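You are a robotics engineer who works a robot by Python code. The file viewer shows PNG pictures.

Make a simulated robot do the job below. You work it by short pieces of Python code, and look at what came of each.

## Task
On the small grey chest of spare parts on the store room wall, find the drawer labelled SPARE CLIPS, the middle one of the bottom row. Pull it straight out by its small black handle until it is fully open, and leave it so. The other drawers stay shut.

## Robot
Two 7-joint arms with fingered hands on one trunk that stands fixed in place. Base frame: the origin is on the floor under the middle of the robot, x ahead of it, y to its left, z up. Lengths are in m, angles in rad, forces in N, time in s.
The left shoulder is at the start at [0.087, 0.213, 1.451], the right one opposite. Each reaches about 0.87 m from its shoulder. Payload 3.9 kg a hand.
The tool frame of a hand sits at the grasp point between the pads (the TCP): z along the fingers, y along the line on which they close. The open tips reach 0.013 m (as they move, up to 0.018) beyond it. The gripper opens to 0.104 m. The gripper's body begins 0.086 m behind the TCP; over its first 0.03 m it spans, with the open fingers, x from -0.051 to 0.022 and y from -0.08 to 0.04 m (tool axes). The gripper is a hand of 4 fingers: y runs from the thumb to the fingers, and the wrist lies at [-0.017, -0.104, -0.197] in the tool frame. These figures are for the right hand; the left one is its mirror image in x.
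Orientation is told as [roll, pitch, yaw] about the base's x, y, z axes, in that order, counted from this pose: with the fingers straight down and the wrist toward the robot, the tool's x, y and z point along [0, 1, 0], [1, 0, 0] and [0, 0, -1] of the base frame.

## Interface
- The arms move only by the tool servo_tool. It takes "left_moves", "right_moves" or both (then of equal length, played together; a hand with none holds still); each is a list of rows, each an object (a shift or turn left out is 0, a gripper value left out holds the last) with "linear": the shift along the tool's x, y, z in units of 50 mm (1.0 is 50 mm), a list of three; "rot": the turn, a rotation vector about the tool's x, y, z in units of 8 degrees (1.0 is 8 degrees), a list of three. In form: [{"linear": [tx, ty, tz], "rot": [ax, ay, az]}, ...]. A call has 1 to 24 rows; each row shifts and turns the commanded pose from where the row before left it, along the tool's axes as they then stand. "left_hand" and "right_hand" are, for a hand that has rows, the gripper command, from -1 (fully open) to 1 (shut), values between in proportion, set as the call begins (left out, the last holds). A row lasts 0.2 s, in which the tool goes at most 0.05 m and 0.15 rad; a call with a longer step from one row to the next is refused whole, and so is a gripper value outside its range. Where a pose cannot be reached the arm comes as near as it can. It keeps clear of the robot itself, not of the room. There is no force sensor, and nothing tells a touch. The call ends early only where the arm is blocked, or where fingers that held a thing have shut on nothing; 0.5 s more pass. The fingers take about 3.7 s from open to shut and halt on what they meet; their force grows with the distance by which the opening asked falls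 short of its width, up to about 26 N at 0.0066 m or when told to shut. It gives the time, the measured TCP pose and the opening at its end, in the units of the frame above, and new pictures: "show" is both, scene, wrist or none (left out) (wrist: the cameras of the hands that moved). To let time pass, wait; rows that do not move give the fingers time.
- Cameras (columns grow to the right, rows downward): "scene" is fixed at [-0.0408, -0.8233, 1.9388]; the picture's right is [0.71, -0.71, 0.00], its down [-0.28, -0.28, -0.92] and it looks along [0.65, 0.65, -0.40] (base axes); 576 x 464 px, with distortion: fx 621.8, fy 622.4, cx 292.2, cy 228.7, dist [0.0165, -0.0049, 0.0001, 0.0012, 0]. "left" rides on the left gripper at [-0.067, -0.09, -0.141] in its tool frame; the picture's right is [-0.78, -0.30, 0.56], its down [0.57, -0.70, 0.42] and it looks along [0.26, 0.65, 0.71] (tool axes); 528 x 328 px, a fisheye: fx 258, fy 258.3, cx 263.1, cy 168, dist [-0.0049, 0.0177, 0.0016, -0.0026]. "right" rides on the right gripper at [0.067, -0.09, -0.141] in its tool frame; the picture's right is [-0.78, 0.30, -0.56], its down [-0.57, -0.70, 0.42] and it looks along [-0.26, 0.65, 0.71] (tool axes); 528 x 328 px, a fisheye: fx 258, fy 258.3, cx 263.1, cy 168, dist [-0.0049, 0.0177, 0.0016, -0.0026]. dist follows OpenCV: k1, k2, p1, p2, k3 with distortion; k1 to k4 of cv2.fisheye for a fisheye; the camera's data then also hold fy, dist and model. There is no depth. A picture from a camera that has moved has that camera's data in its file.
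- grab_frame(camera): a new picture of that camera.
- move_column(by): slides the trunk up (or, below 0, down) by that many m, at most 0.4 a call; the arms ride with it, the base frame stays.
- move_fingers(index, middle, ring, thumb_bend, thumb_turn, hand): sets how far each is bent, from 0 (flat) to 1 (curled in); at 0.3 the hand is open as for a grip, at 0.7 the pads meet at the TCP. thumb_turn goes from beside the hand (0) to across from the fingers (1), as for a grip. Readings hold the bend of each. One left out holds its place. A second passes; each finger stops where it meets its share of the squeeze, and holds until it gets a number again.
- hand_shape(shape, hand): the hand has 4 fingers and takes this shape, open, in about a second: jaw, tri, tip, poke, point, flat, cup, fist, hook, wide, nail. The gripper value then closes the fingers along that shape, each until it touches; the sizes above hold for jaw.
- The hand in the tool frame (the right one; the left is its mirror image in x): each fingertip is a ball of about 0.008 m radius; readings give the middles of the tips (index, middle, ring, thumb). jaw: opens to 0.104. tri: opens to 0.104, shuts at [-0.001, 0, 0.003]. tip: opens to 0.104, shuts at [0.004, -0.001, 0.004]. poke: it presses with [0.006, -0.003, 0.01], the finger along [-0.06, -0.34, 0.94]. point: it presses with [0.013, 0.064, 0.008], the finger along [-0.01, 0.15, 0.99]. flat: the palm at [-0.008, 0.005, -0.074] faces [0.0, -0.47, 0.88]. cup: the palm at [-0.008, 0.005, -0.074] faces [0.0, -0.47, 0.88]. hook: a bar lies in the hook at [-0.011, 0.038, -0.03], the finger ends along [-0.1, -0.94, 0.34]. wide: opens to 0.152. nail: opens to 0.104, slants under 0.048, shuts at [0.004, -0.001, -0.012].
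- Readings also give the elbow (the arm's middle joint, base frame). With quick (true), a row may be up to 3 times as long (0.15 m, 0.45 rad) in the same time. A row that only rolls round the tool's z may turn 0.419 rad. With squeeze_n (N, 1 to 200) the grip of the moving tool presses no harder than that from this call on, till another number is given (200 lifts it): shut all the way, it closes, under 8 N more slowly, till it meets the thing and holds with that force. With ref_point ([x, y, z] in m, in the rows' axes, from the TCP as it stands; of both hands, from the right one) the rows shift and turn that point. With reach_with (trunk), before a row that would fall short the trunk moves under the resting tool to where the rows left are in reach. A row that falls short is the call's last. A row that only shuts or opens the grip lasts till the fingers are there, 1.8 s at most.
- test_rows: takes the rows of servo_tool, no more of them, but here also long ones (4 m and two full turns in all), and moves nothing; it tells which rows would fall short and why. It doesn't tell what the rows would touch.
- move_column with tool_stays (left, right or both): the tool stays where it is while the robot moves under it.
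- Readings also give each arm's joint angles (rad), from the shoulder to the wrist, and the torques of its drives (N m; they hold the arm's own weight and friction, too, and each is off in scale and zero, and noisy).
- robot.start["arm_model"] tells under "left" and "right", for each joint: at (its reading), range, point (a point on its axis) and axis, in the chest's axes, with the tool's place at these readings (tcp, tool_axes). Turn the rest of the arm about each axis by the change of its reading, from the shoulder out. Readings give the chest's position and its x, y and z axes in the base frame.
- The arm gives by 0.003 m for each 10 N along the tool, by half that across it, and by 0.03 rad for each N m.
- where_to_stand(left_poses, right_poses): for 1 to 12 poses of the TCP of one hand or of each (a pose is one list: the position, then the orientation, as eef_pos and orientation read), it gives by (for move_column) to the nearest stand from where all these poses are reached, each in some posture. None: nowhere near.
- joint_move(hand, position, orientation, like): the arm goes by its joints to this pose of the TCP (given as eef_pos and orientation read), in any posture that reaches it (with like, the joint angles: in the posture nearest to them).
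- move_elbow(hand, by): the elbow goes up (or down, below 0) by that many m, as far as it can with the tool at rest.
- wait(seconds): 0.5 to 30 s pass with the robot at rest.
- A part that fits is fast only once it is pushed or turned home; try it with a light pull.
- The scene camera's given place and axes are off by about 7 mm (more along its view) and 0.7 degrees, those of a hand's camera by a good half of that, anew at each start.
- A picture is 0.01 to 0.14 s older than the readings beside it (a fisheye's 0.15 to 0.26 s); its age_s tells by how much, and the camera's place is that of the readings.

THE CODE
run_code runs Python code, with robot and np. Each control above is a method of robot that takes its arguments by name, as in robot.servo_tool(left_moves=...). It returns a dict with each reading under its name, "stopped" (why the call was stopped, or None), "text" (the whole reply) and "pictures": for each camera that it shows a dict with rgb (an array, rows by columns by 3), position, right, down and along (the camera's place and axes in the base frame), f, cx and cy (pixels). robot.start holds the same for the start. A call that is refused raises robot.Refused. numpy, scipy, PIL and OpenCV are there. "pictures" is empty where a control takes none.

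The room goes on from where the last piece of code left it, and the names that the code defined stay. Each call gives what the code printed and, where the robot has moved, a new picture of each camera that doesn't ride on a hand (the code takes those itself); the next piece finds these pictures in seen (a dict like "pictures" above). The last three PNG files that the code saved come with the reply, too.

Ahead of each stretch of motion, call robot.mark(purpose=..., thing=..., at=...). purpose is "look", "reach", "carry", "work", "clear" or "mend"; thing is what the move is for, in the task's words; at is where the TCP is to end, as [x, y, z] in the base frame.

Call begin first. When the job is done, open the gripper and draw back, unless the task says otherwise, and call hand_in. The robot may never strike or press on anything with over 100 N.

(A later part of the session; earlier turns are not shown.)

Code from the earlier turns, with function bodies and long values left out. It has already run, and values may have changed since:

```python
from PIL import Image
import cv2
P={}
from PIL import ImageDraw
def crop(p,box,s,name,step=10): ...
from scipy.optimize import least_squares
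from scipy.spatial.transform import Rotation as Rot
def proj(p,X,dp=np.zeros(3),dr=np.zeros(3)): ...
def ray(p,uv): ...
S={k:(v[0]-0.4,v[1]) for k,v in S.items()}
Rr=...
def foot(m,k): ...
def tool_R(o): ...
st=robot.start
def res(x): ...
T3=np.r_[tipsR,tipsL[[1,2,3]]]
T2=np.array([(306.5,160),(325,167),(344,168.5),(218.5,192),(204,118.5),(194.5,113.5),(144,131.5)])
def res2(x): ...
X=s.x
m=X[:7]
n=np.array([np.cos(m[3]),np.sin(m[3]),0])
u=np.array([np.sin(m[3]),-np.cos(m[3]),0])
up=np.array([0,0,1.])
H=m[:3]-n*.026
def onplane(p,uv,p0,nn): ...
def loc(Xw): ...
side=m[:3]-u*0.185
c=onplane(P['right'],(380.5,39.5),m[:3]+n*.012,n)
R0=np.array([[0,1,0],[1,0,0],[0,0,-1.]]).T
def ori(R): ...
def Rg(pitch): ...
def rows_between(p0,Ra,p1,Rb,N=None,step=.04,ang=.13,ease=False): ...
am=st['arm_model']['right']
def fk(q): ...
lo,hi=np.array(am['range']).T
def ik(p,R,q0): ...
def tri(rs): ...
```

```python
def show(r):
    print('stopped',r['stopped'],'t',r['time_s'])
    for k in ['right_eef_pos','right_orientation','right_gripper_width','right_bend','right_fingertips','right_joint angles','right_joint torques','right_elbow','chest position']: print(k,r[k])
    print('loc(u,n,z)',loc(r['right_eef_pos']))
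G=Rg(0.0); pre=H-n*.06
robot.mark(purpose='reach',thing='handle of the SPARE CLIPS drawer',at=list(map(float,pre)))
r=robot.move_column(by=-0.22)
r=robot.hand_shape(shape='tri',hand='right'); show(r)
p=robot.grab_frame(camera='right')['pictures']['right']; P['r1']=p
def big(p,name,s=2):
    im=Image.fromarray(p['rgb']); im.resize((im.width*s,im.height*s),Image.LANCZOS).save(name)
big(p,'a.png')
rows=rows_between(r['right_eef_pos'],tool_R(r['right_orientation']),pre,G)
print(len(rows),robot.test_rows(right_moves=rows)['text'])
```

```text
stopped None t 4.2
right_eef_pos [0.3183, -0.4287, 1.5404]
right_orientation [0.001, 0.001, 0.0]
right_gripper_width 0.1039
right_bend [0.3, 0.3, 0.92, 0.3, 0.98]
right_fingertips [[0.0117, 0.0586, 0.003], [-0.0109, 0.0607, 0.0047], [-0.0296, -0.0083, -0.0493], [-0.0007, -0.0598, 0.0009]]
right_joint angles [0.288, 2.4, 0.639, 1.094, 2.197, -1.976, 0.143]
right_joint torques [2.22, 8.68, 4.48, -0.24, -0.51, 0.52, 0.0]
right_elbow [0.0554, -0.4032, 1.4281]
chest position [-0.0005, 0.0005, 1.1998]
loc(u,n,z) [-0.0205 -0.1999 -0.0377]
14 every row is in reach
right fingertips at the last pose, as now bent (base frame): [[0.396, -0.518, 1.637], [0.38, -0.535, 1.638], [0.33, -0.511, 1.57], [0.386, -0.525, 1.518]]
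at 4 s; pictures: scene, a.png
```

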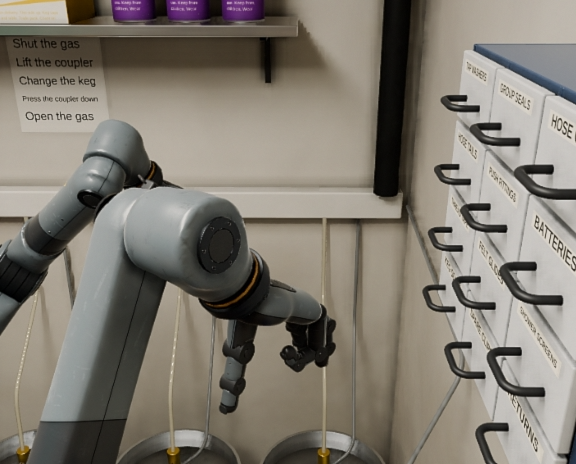

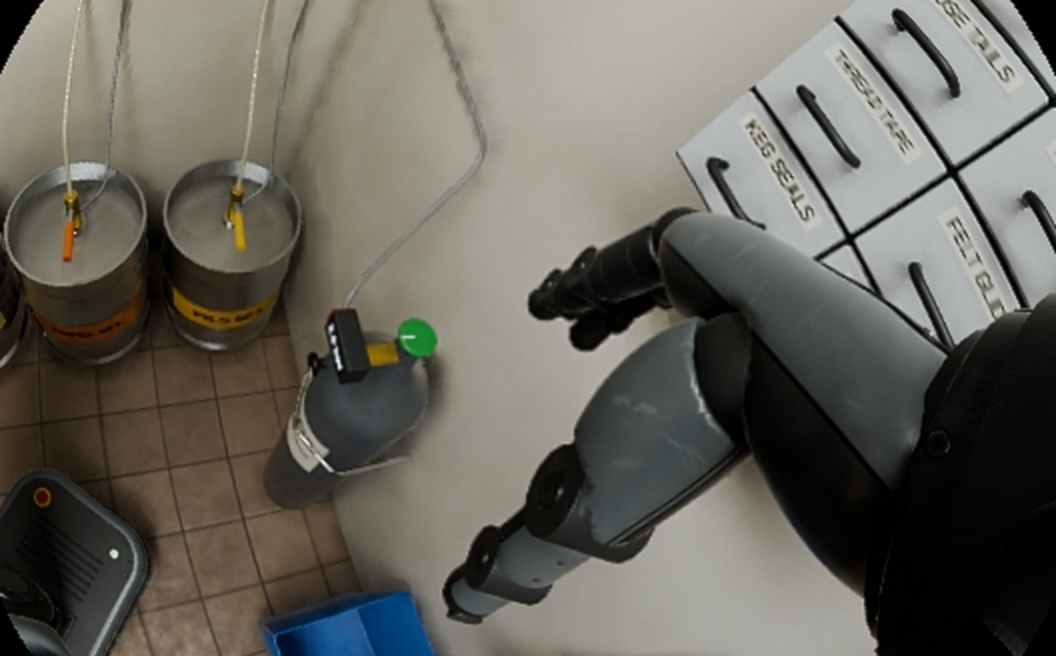

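```python
r=robot.servo_tool(right_moves=rows,right_hand=0.35,show='both'); show(r)
P['r2']=robot.grab_frame(camera='right')['pictures']['right']; P['s2']=robot.grab_frame(camera='scene')['pictures']['scene']
def overlay(p,pts,name,box=None,s=3,dp=np.zeros(3),dr=np.zeros(3)):
    im=Image.fromarray(p['rgb']); box=box or (0,0,im.width,im.height); im=im.crop(box); im=im.resize((im.width*s,im.height*s),Image.BICUBIC); d=ImageDraw.Draw(im)
    for x,y in proj(p,pts,dp,dr):
        a=(x-box[0]+.5)*s;b=(y-box[1]+.5)*s; d.ellipse([a-2,b-2,a+2,b+2],fill='red')
    im.save(name)
def tips(r): return np.array(r['right_eef_pos'])+np.array(r['right_fingertips'])@tool_R(r['right_orientation']).T
allf=[foot(m,(c,rr,s_)) for c in range(3) for rr in range(4) for s_ in range(2)]
overlay(P['r2'],np.r_[allf,[H],tips(r)],'a.png',dr=X[16:19])
overlay(P['s2'],np.r_[allf,[H],tips(r)],'b.png',box=(280,250,576,464),s=4,dp=X[7:10],dr=X[10:13])
print(loc(tips(r)))
```

```text
stopped None t 7.6
right_eef_pos [0.3853, -0.5232, 1.5785]
right_orientation [-2.086, -1.567, 1.296]
right_gripper_width 0.033
right_bend [0.57, 0.57, 0.95, 0.58, 1.0]
right_fingertips [[0.0094, 0.0248, 0.0048], [-0.0106, 0.0246, 0.0046], [-0.0298, -0.0076, -0.055], [0.0001, -0.0256, 0.0031]]
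right_joint angles [0.504, 1.194, 0.607, 2.152, -0.031, -1.112, 0.546]
right_joint torques [5.12, 11.02, 4.45, 0.84, -0.2, 0.45, -0.03]
right_elbow [0.1829, -0.4865, 1.1412]
chest position [-0.0009, 0.0006, 1.1998]
loc(u,n,z) [-0.0009 -0.0858  0.0004]
[[-0.0104 -0.081   0.0252]
 [ 0.0096 -0.0813  0.0251]
 [ 0.0286 -0.1409 -0.0072]
 [-0.0009 -0.0826 -0.0251]]
at 8 s; pictures: scene, a.png, b.png
```

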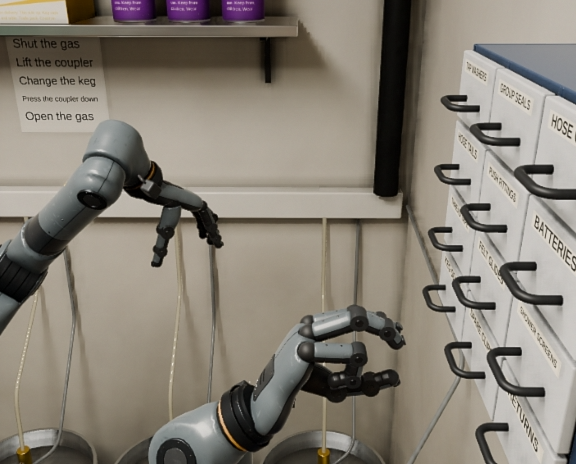

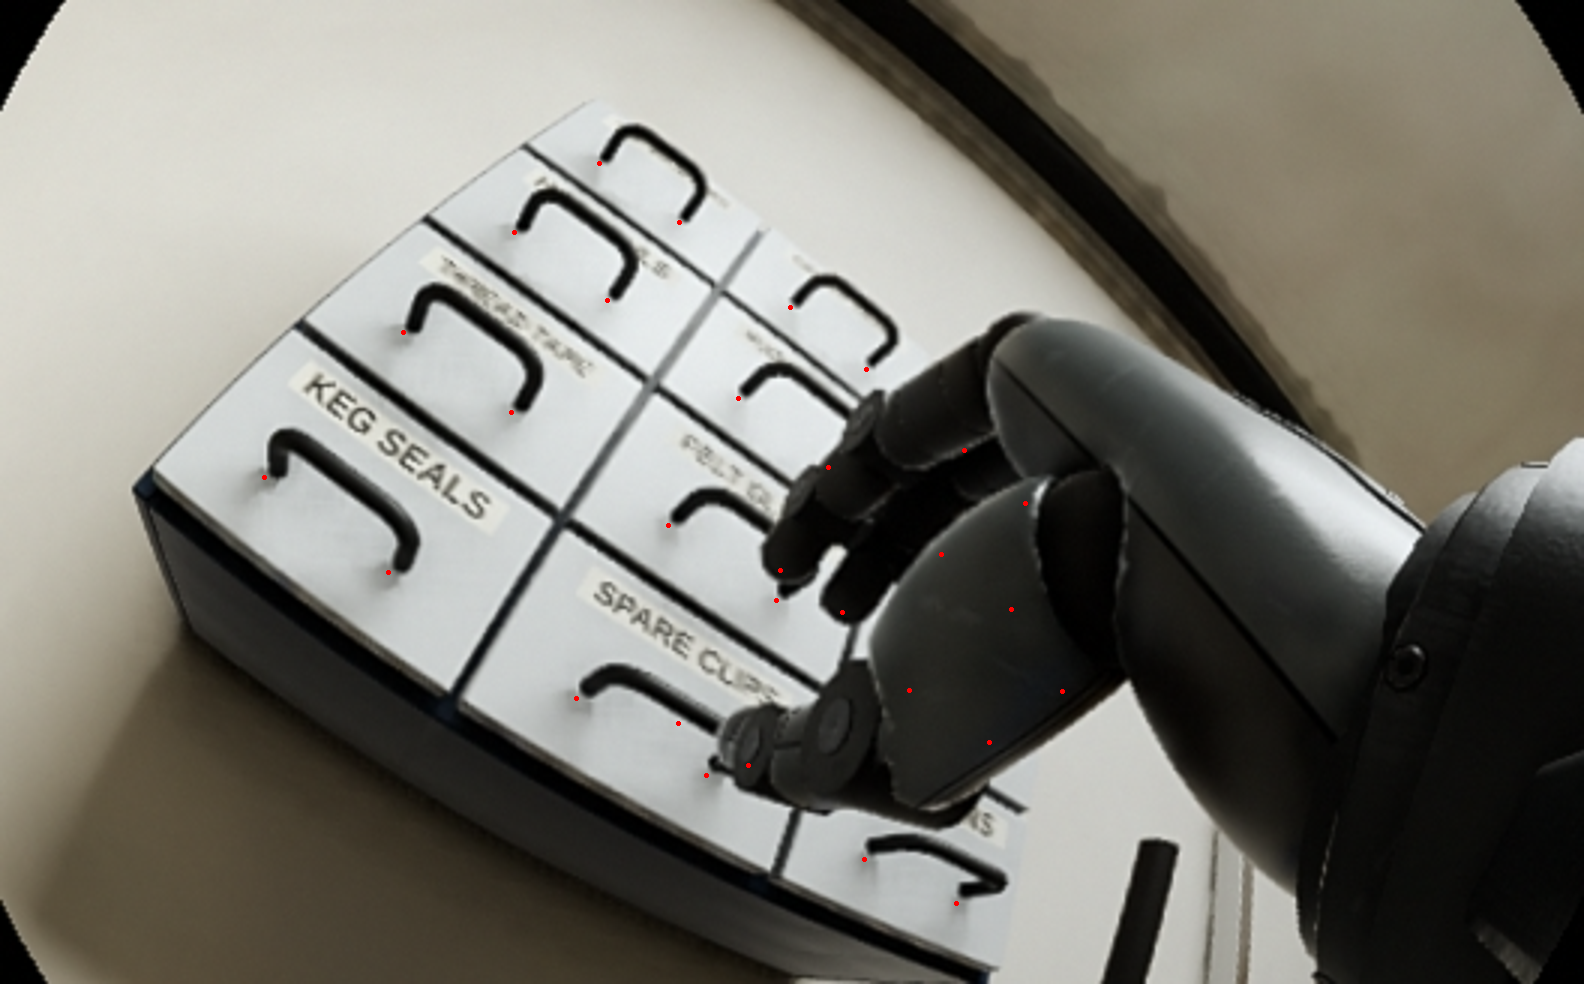

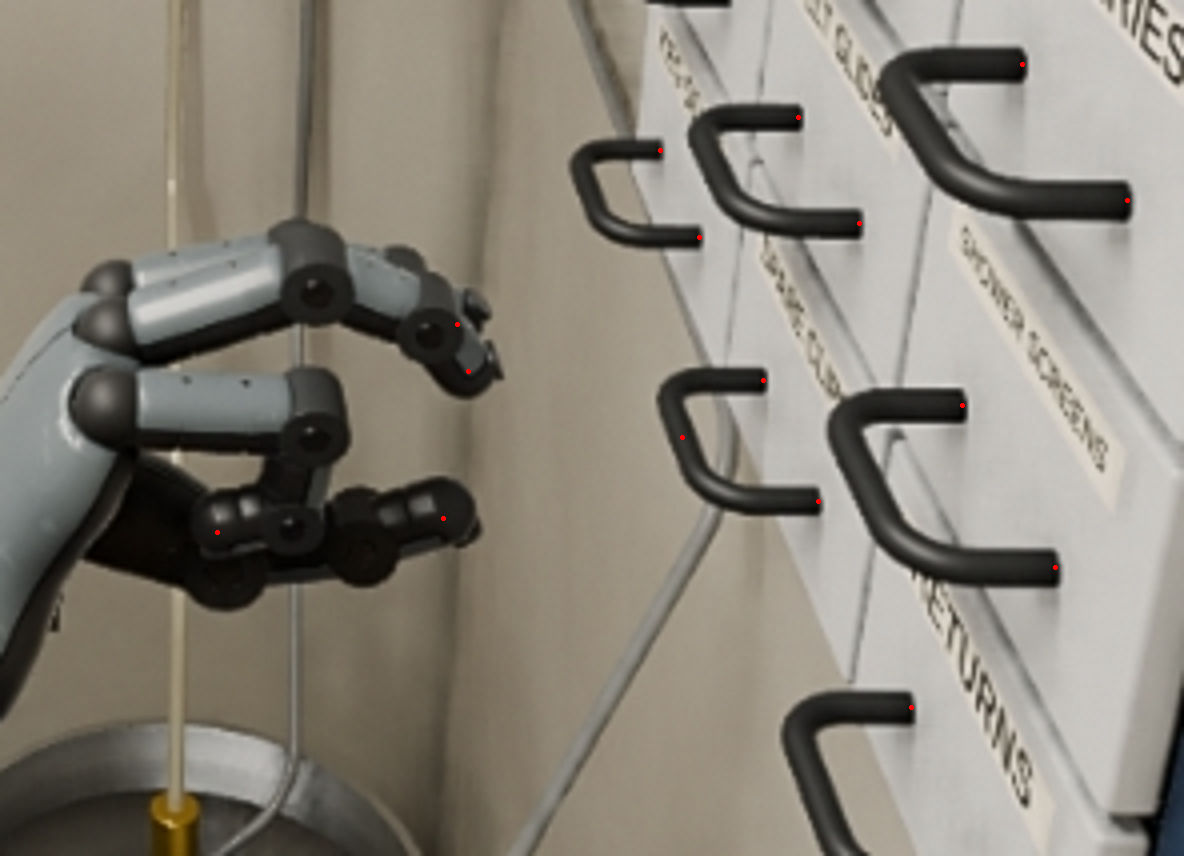

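```python
R2={(0,3,0):(277,470),(0,3,1):(400,566),(0,2,0):(413,327),(0,2,1):(521,405),(0,1,0):(522,227),(0,1,1):(616,294),(0,0,0):(606,158),(0,0,1):(687,217),(1,0,0):(797,302),(1,0,1):(873,362),(1,1,0):(746,393),(1,2,0):(678,518),(1,3,0):(589,689),(1,3,1):(717,765),(2,3,0):(872,848),(2,3,1):(964,891)}
R2={k:np.array(v)/3-.5 for k,v in R2.items()}
def cax(p): return np.array([p['right'],p['down'],p['along']]).T
t2=tips(r); r_pre=r
def res3(x):
    m=x[:7]; o=[]
    o.append((proj(P['scene'],[foot(m,k) for k in S],x[7:10],x[10:13])-np.array(list(S.values()))).ravel()/.4)
    o.append((proj(P['scene'],T3,x[7:10],x[10:13])-T2).ravel()/1.5)
    o.append((proj(P['scene'],t2[[1,2,3]],x[7:10],x[10:13])-(np.array([(467,370),(220,524),(447,511)])/4-.5+[280,250])).ravel()/1.5)
    for nm,D,e in [('right',Rr,x[19:22]),('r2',R2,x[22:25])]:
        o.append((proj(P[nm],[foot(m,k) for k in D],cax(P[nm])@x[13:16],x[16:19]+e)-np.array(list(D.values()))).ravel()/.5)
    o.append((proj(P['r2'],t2[[0,1]],cax(P['r2'])@x[13:16],x[16:19])-(np.array([(787,556),(846,598)])/3-.5)).ravel()/1.5)
    return np.r_[np.concatenate(o),x[7:10]/.005,x[10:13]/.008,x[13:16]/.003,x[16:19]/.005,x[19:25]/.002]
s=least_squares(res3,np.r_[X[:19],np.zeros(6)]); X3=s.x
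print(X3,s.cost,np.sqrt(np.diag(np.linalg.inv(s.jac.T@s.jac)))[:7]); print(loc(X3[:3]))
m3=X3[:7]
allf=[foot(m3,(c,rr,s_)) for c in range(3) for rr in range(4) for s_ in range(2)]
bars=[m3[:3]-n*.026+u*(a+c*m3[4]) for a in (-.012,0,.012) for c in (-1,0,1)]
overlay(P['r2'],np.r_[allf,bars,t2],'a.png',box=(60,110,360,328),s=5,dp=cax(P['r2'])@X3[13:16],dr=X3[16:19]+X3[22:25])
```

```text
[ 0.4435 -0.5861  1.5785 -0.7854  0.1196  0.0751  0.0498 -0.0006  0.0027
 -0.0001  0.0041  0.0035  0.0017 -0.001   0.0025 -0.0013  0.0048  0.0009
 -0.0059 -0.0011  0.0003 -0.0005  0.0016 -0.0004 -0.0004] 10.581845736337176 [0.0007 0.0007 0.0006 0.0021 0.0005 0.0003 0.0003]
[ 0.0025 -0.0001  0.0005]
at 8 s; pictures: a.png
```

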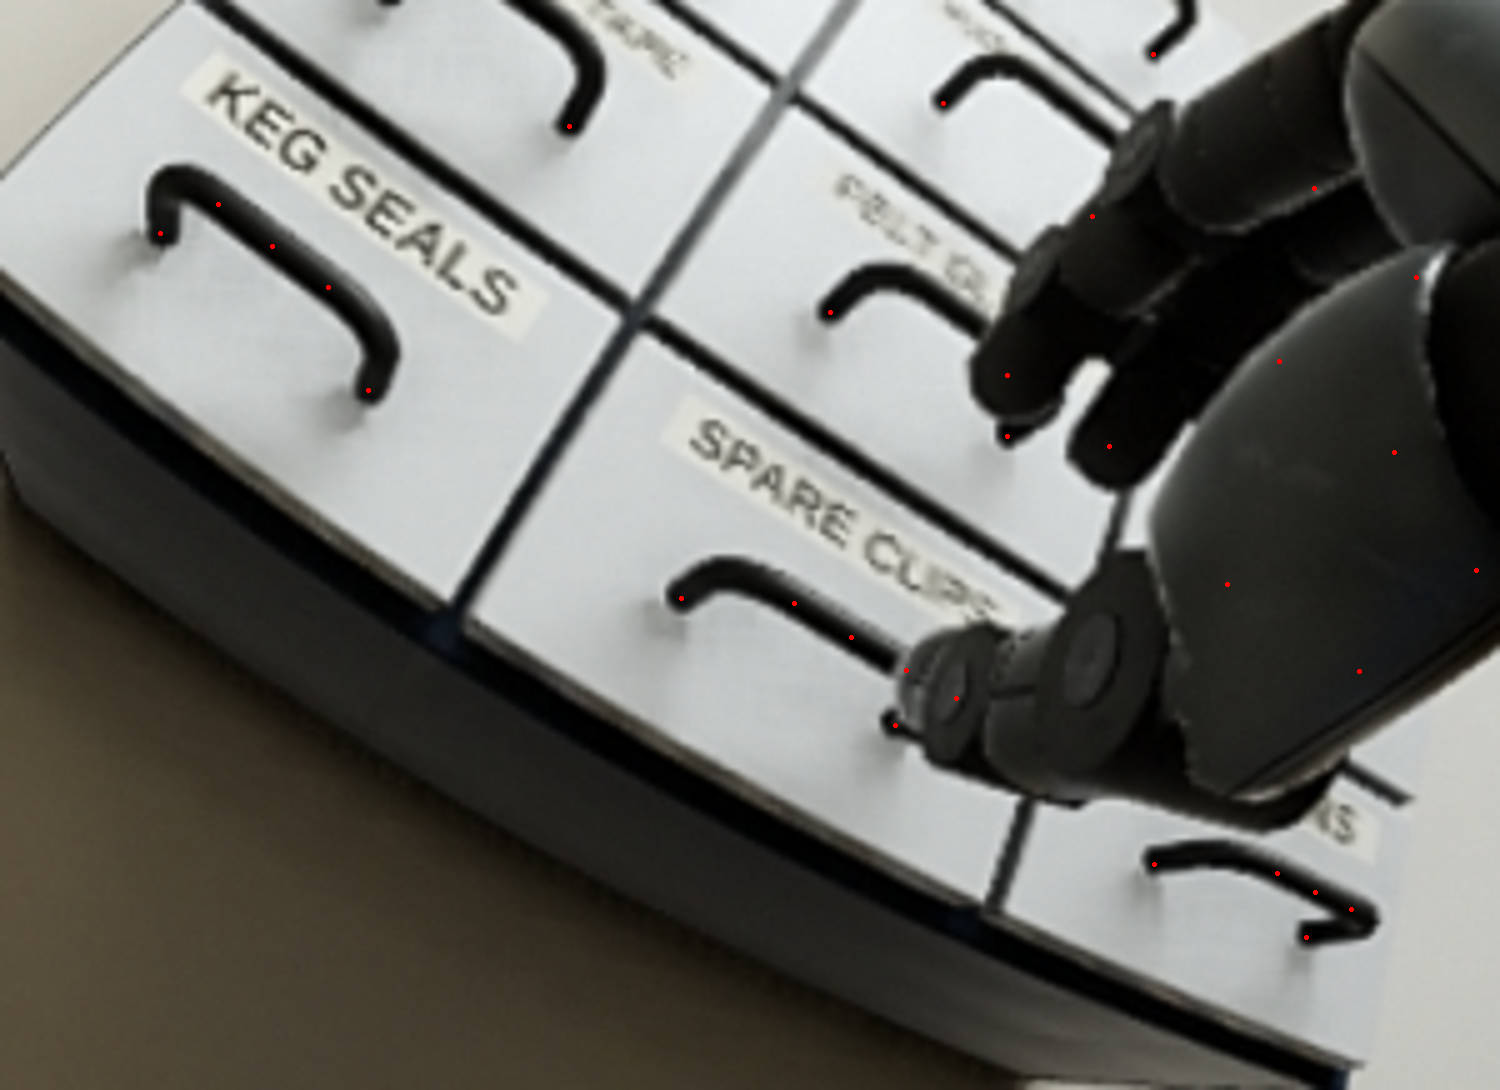

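```python
m=m3.copy(); n=np.array([np.cos(m[3]),np.sin(m[3]),0]); u=np.array([np.sin(m[3]),-np.cos(m[3]),0]); G=Rg(0.0)
grip=m[:3]-n*.0235-u*.001
robot.mark(purpose='reach',thing='handle of the SPARE CLIPS drawer',at=list(map(float,grip)))
p0=np.array(r['right_eef_pos']); Ra=tool_R(r['right_orientation'])
rows=rows_between(p0,Ra,grip-n*.018,G,N=2)+rows_between(grip-n*.018,G,grip-n*.005,G,N=1)+rows_between(grip-n*.005,G,grip,G,N=1)
r=robot.servo_tool(right_moves=rows); show(r)
def look(tag):
    P['r'+tag]=robot.grab_frame(camera='right')['pictures']['right']; P['s'+tag]=robot.grab_frame(camera='scene')['pictures']['scene']
    crop(P['r'+tag],(100,100,400,328),4,'a.png',20); crop(P['s'+tag],(260,260,560,464),4,'b.png',20)
look('3'); print(loc(tips(r)))
```

```text
stopped None t 8.7
right_eef_pos [0.4281, -0.5692, 1.5785]
right_orientation [1.583, -1.565, -2.36]
right_gripper_width 0.033
right_bend [0.57, 0.57, 0.95, 0.58, 1.0]
right_fingertips [[0.0094, 0.0248, 0.0048], [-0.0106, 0.0246, 0.0046], [-0.0298, -0.0076, -0.055], [0.0001, -0.0256, 0.0031]]
right_joint angles [0.536, 1.166, 0.557, 1.976, -0.082, -0.935, 0.576]
right_joint torques [5.35, 10.91, 4.92, 1.9, -0.43, 0.56, 0.02]
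right_elbow [0.1926, -0.4842, 1.1413]
chest position [-0.0005, 0.0004, 1.1998]
loc(u,n,z) [-0.0011 -0.0229 -0.    ]
[[-0.0104 -0.0181  0.0248]
 [ 0.0096 -0.0182  0.0245]
 [ 0.0292 -0.0776 -0.0078]
 [-0.0013 -0.0198 -0.0256]]
at 9 s; pictures: scene, a.png, b.png
```

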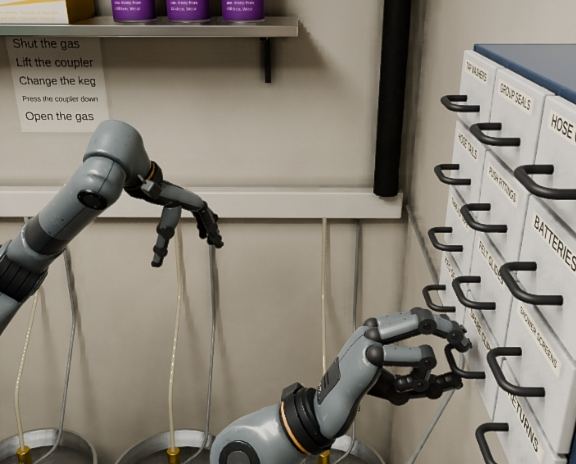

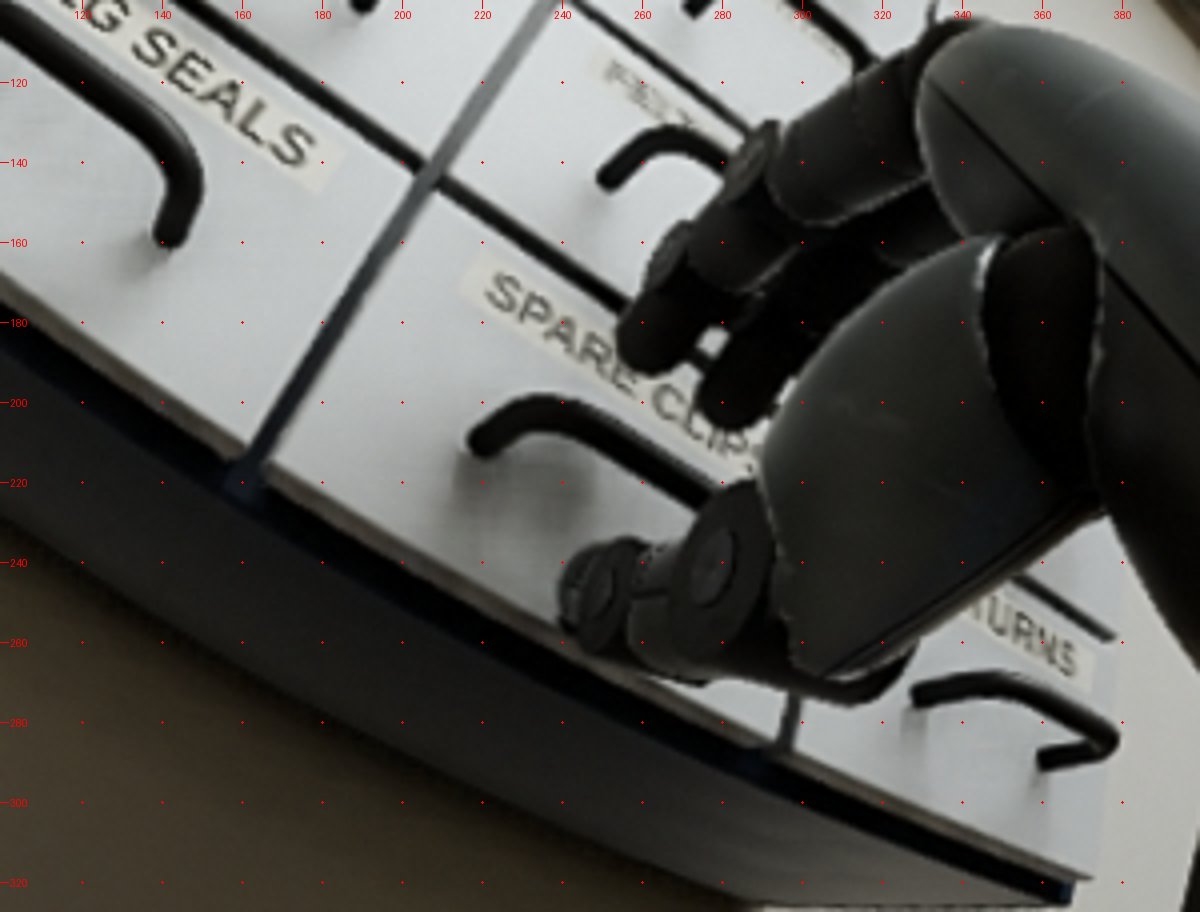

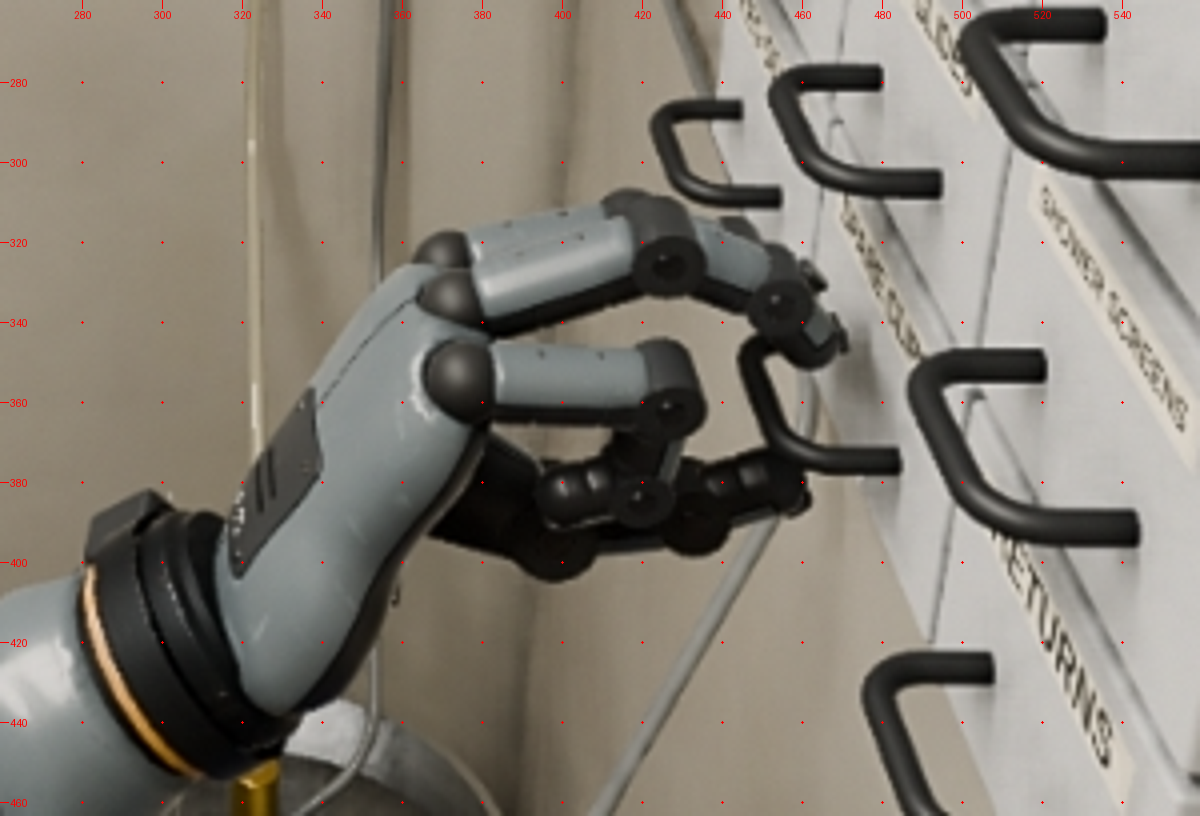

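```python
r_open=r
r=robot.servo_tool(right_moves=[{'linear':[0,0,0]}],right_hand=1.0); show(r); r_grip=r
look('4'); print(loc(tips(r)))
```

```text
stopped None t 10.4
right_eef_pos [0.4283, -0.5692, 1.5787]
right_orientation [1.613, -1.565, -2.391]
right_gripper_width 0.0004
right_bend [0.69, 0.7, 0.96, 0.68, 1.0]
right_fingertips [[0.0067, 0.0062, 0.0055], [-0.011, 0.0074, 0.0025], [-0.0305, -0.0066, -0.0557], [-0.0007, -0.0096, 0.0019]]
right_joint angles [0.536, 1.166, 0.557, 1.974, -0.082, -0.935, 0.576]
right_joint torques [5.52, 11.17, 4.13, 1.73, -0.31, 0.28, -0.02]
right_elbow [0.1926, -0.4842, 1.1413]
chest position [-0.0004, 0.0005, 1.1999]
loc(u,n,z) [-0.0012 -0.0227  0.0002]
[[-0.0079 -0.0173  0.0064]
 [ 0.0098 -0.0201  0.0075]
 [ 0.0297 -0.0782 -0.0066]
 [-0.0006 -0.0208 -0.0094]]
at 11 s; pictures: scene, a.png, b.png
```

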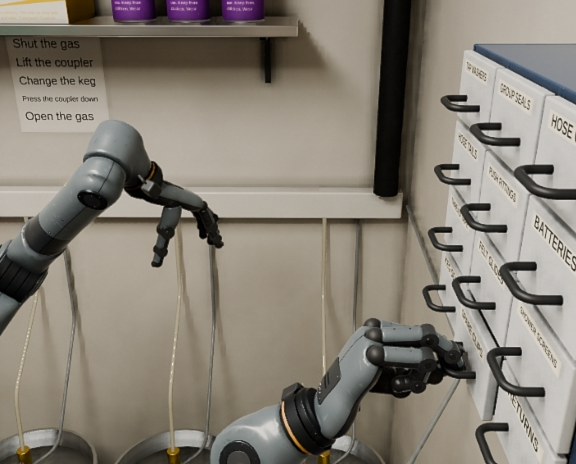

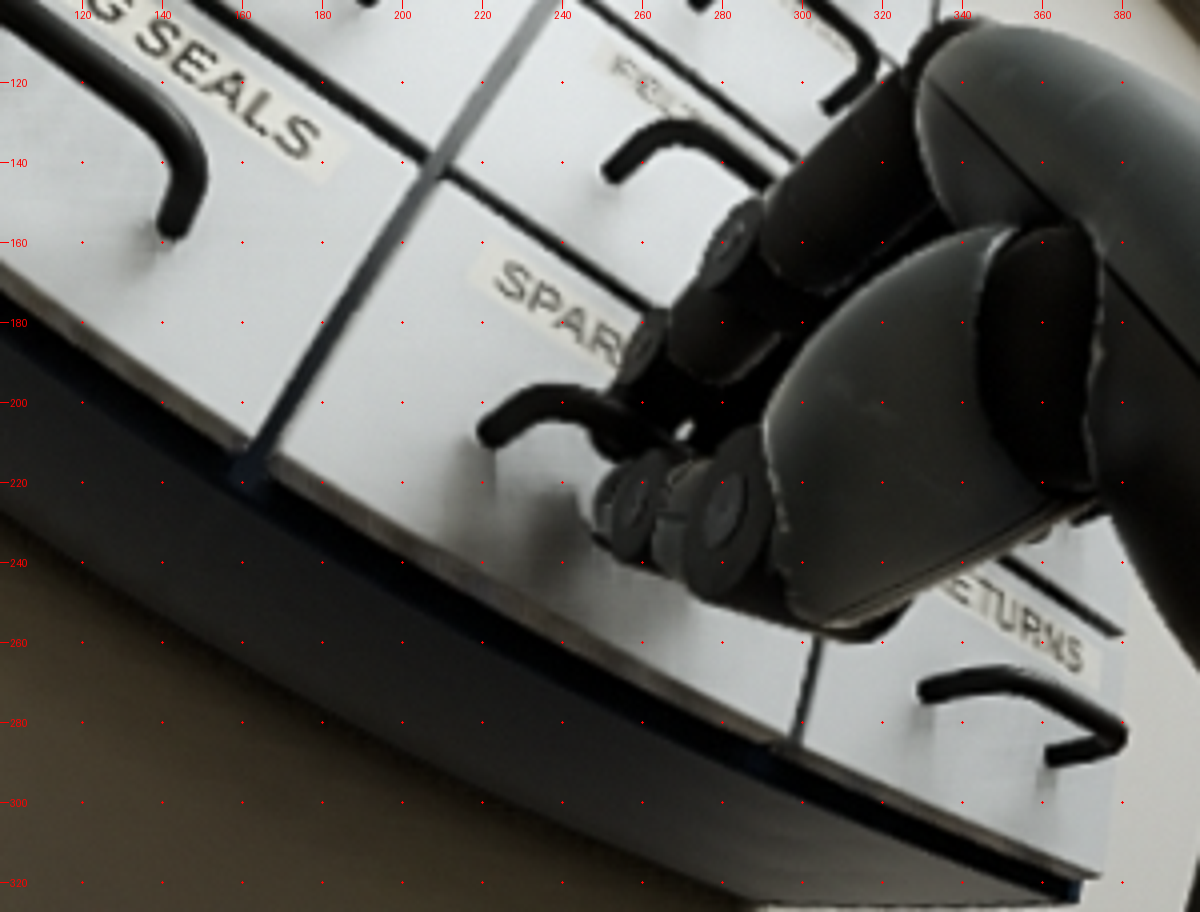

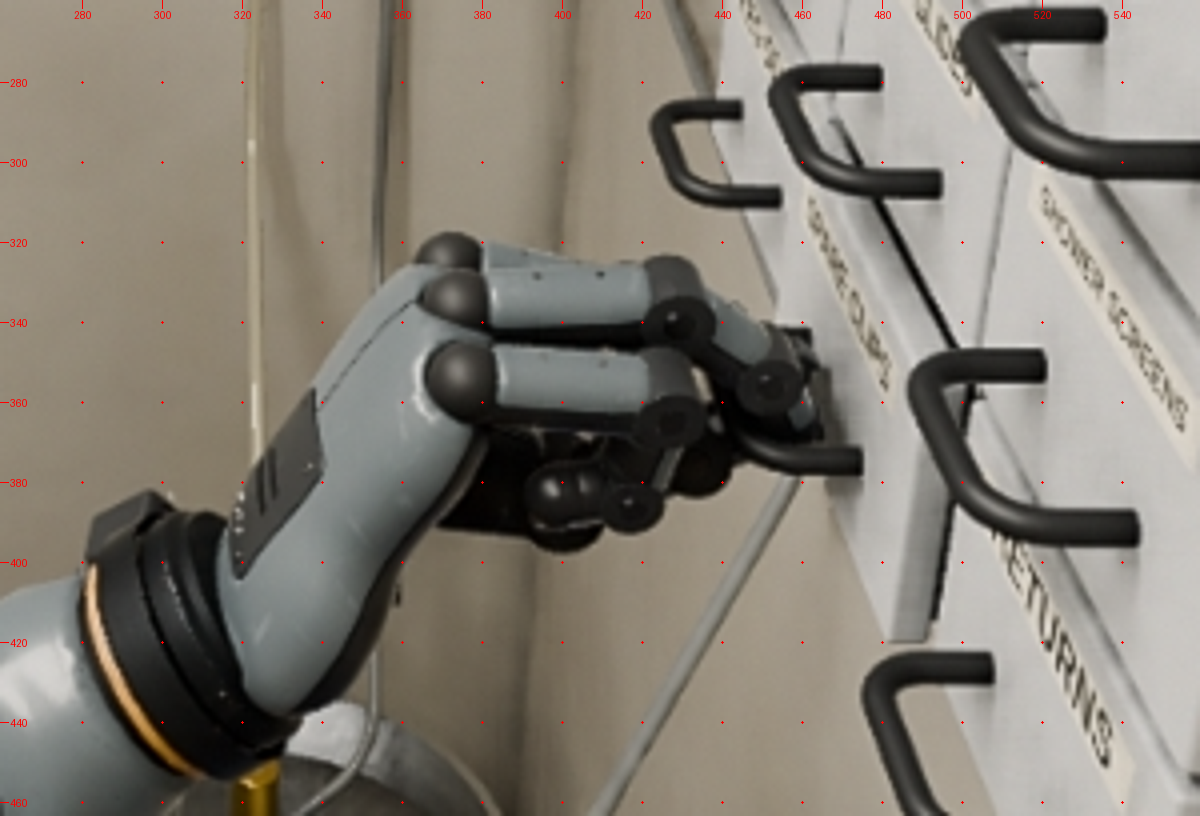

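```python
robot.mark(purpose='work',thing='SPARE CLIPS drawer',at=list(map(float,grip-n*.07)))
r=robot.servo_tool(right_moves=[{'linear':[0,0,-d/.05]} for d in [.006,.01,.012,.012,.012,.01,.008]]); show(r); r_p1=r
look('5'); print(loc(tips(r)))
```

```text
stopped None t 12.5
right_eef_pos [0.3787, -0.5192, 1.5773]
right_orientation [1.645, -1.564, -2.421]
right_gripper_width 0.0
right_bend [0.7, 0.72, 1.0, 0.7, 1.0]
right_fingertips [[0.0074, 0.0032, 0.0041], [-0.011, 0.0011, 0.0], [-0.0299, -0.0048, -0.0641], [-0.0009, -0.0033, 0.0011]]
right_joint angles [0.496, 1.194, 0.627, 2.178, -0.016, -1.131, 0.548]
right_joint torques [4.81, 10.51, 5.07, 0.57, -0.56, 0.41, -0.09]
right_elbow [0.1786, -0.4886, 1.141]
chest position [0.0003, -0.0002, 1.1992]
loc(u,n,z) [-0.0015 -0.0931 -0.0012]
[[-0.0089 -0.0891  0.002 ]
 [ 0.0095 -0.093  -0.0002]
 [ 0.029  -0.157  -0.0063]
 [-0.0006 -0.092  -0.0045]]
at 13 s; pictures: scene, a.png, b.png
```

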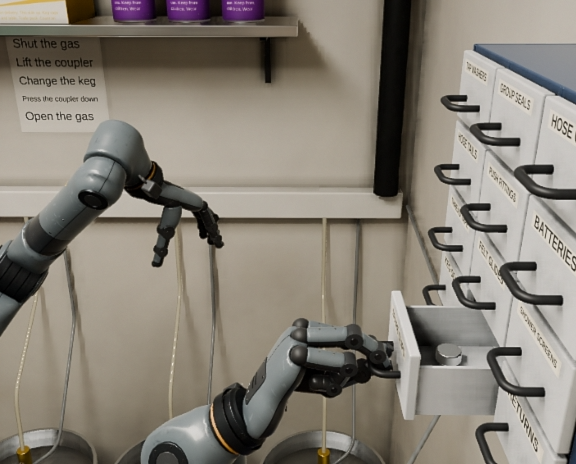

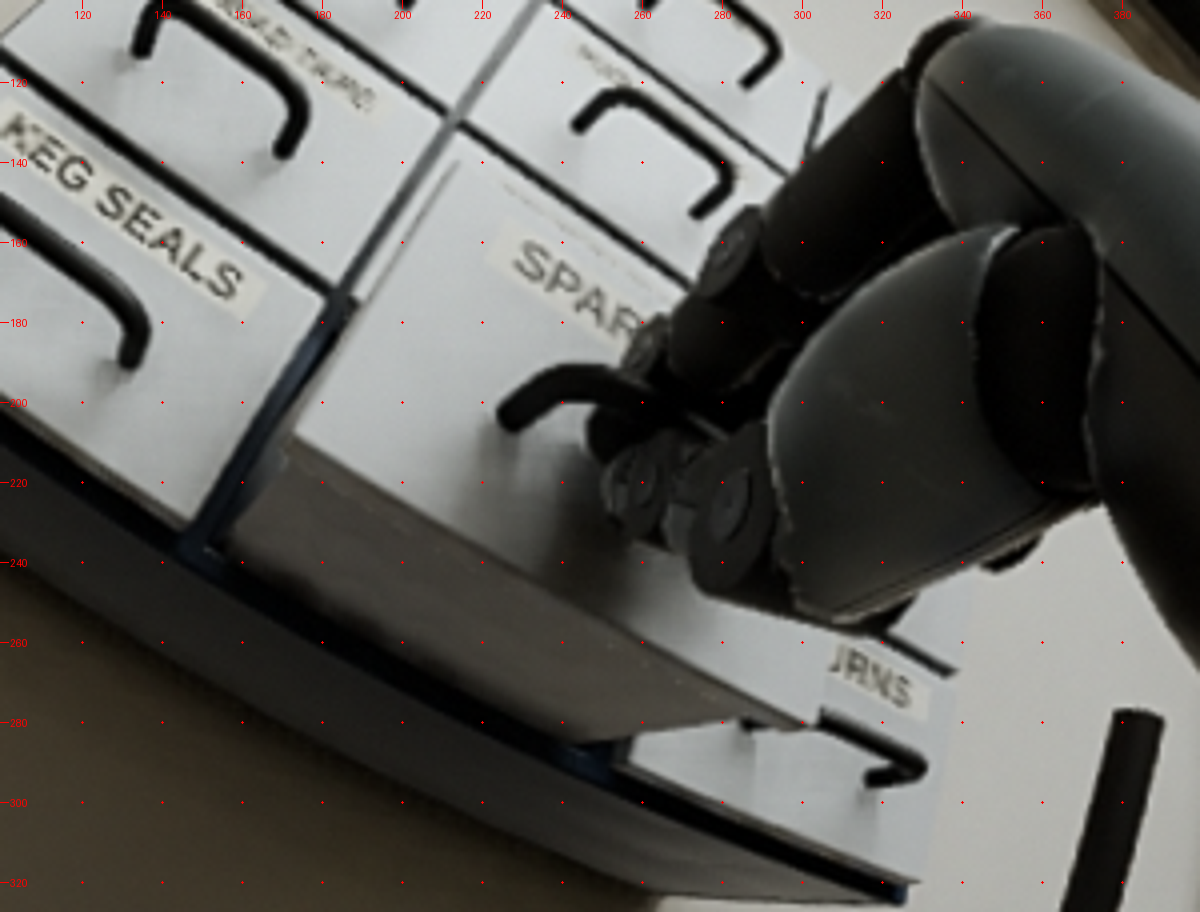

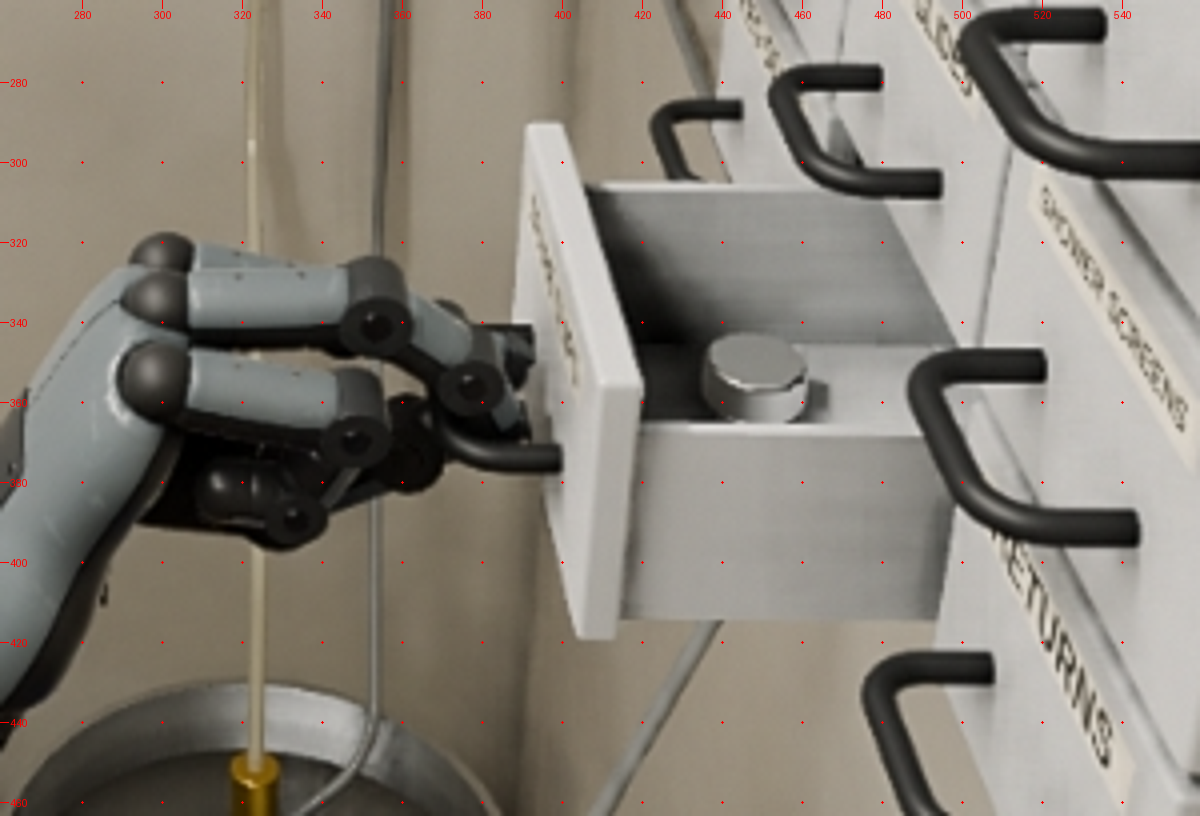

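```python
tmpl=cv2.cvtColor(P['s5']['rgb'],cv2.COLOR_RGB2GRAY)[402:424,399:418].astype(np.float32)
corner=lambda d: m[:3]+u*.058-up*.025-n*d
ppm=(proj(P['scene'],corner(.08),X3[7:10],X3[10:13])-proj(P['scene'],corner(.09),X3[7:10],X3[10:13]))[0,0]*100
d5=(484.4-399.6)/((proj(P['scene'],foot(m,(1,3,1)))-proj(P['scene'],foot(m,(1,3,1))-n*.08))[0,0]/.08)
def travel(p):
    g=cv2.cvtColor(p['rgb'],cv2.COLOR_RGB2GRAY)[400:426,300:440].astype(np.float32)
    c=cv2.matchTemplate(g,tmpl,cv2.TM_CCOEFF_NORMED); y,x=np.unravel_index(c.argmax(),c.shape)
    a,b,e=c[y,x-1:x+2]; xs=x+.5*(a-e)/(a-2*b+e)
    return d5+(399-300-xs)/ppm,c.max()
print(ppm,d5,travel(P['s5']))
robot.mark(purpose='work',thing='SPARE CLIPS drawer',at=list(map(float,grip-n*.10)))
cmd=.07; last=d5
for i in range(3):
    r=robot.servo_tool(right_moves=[{'linear':[0,0,-.005/.05]}]*2,show='scene'); cmd+=.01
    d,c=travel(r['pictures']['scene'])
    print(cmd,round(d,4),round(c,2),loc(r['right_eef_pos']),r['right_gripper_width'],r['right_joint torques'],r['stopped'])
    lag=.01-(d-last); last=d
    if lag>.003 or c<.8 or r['stopped']: break
show(r); look('6')
```

```text
1103.1639760930261 0.07971934648655336 (np.float64(0.07972450309011427), np.float32(0.99999744))
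0.08 0.0884 0.94 [-0.001  -0.1023 -0.0024] 0.0 [5.35, 11.39, 5.46, 0.6, -0.58, 0.53, -0.1] None
0.09 0.0982 0.91 [-0.0014 -0.1124 -0.0003] 0.0 [5.48, 11.57, 5.57, 0.49, -0.68, 0.69, -0.07] None
0.09999999999999999 0.1008 0.91 [-0.0025 -0.1137 -0.0013] 0.0 [5.2, 11.29, 5.63, 2.71, -0.99, 0.75, -0.09] None
stopped None t 14.8
right_eef_pos [0.3649, -0.5039, 1.5772]
right_orientation [0.923, -1.559, -1.698]
right_gripper_width 0.0
right_bend [0.69, 0.72, 1.0, 0.7, 1.0]
right_fingertips [[0.0072, 0.0056, 0.0049], [-0.011, 0.0011, 0.0], [-0.0299, -0.0048, -0.0641], [0.0004, -0.0039, 0.0013]]
right_joint angles [0.504, 1.213, 0.642, 2.239, 0.014, -1.213, 0.538]
right_joint torques [5.2, 11.29, 5.63, 2.71, -0.99, 0.75, -0.09]
right_elbow [0.1773, -0.4882, 1.1505]
chest position [0.003, -0.001, 1.201]
loc(u,n,z) [-0.0025 -0.1137 -0.0013]
at 15 s; pictures: scene, a.png, b.png
```

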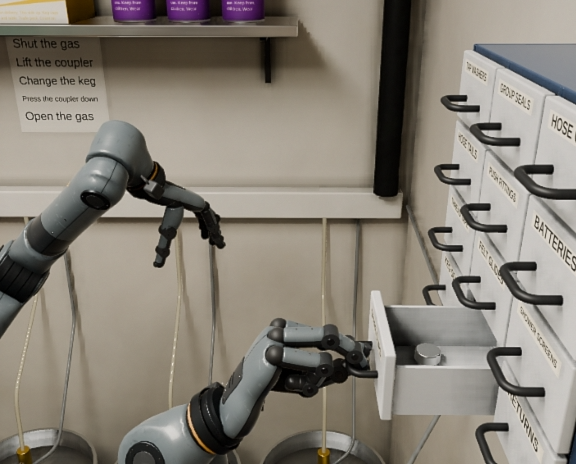

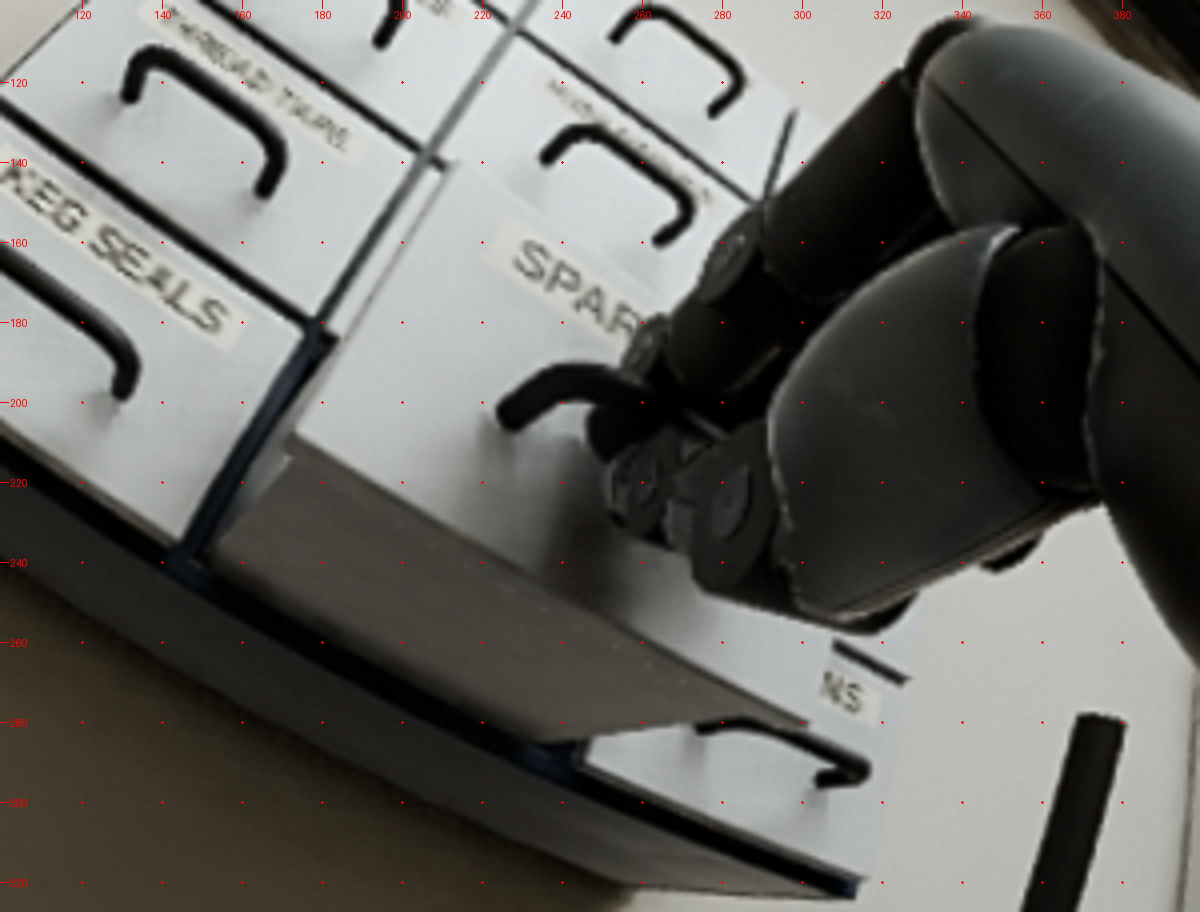

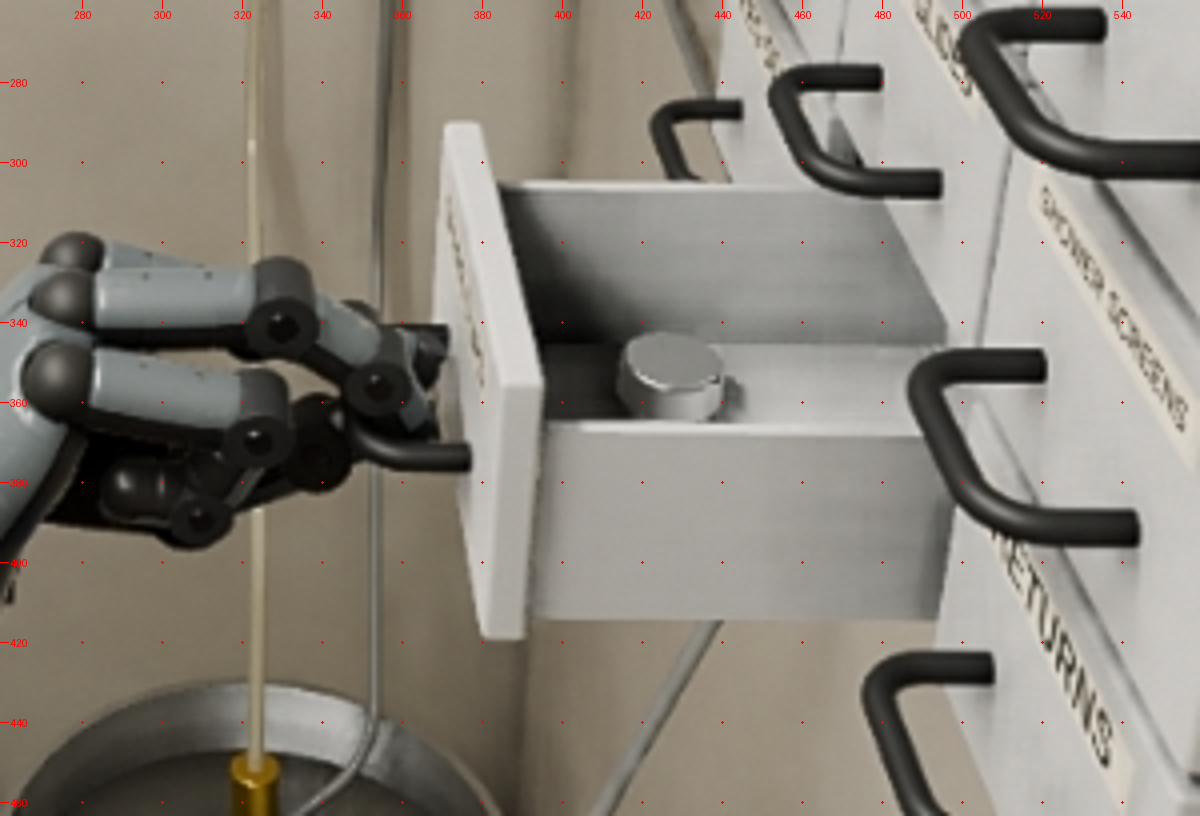

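```python
crop(P['s6'],(440,290,530,380),12,'a.png',10)
ps=dict(P['s6']); Rc=cax(ps)@Rot.from_rotvec(X3[10:13]).as_matrix().T
ps.update(position=ps['position']+X3[7:10],right=Rc[:,0],down=Rc[:,1],along=Rc[:,2])
print(loc(onplane(ps,(496,345),m[:3]-u*.051,u)))
print(travel(P['s6']))
q=np.array(r['right_joint angles']); tcp,_,pts,axs=fk(q)
J=np.cross(axs,tcp-pts)
dt=np.array(r['right_joint torques'])-np.array([5.48, 11.57, 5.57, 0.49, -0.68, 0.69, -0.07])
F=np.linalg.lstsq(J,dt,rcond=None)[0]; print(F@np.array([u,n,up]).T, J@F, dt, J@n)
print(r['chest axes'],r['left_eef_pos'],r_p1['left_eef_pos'],r_open['left_eef_pos'])
```

```text
[-0.051   0.0357 -0.0179]
(np.float64(0.10084791053301216), np.float32(0.9082511))
[-0.0203 -6.3093 -6.0801] [-0.1493 -0.0224 -0.0252  2.1595 -0.1041 -0.3897 -0.0175] [-0.28 -0.28  0.06  2.22 -0.31  0.06 -0.02] [-0.2438 -0.2709 -0.1647 -0.419   0.091  -0.0968 -0.0104]
[[1.0, 0.0003, -0.0022], [-0.0003, 1.0, 0.0014], [0.0022, -0.0014, 1.0]] [0.51, -0.0088, 1.4773] [0.5068, -0.0071, 1.4795] [0.506, -0.0077, 1.4781]
at 15 s; pictures: a.png
```

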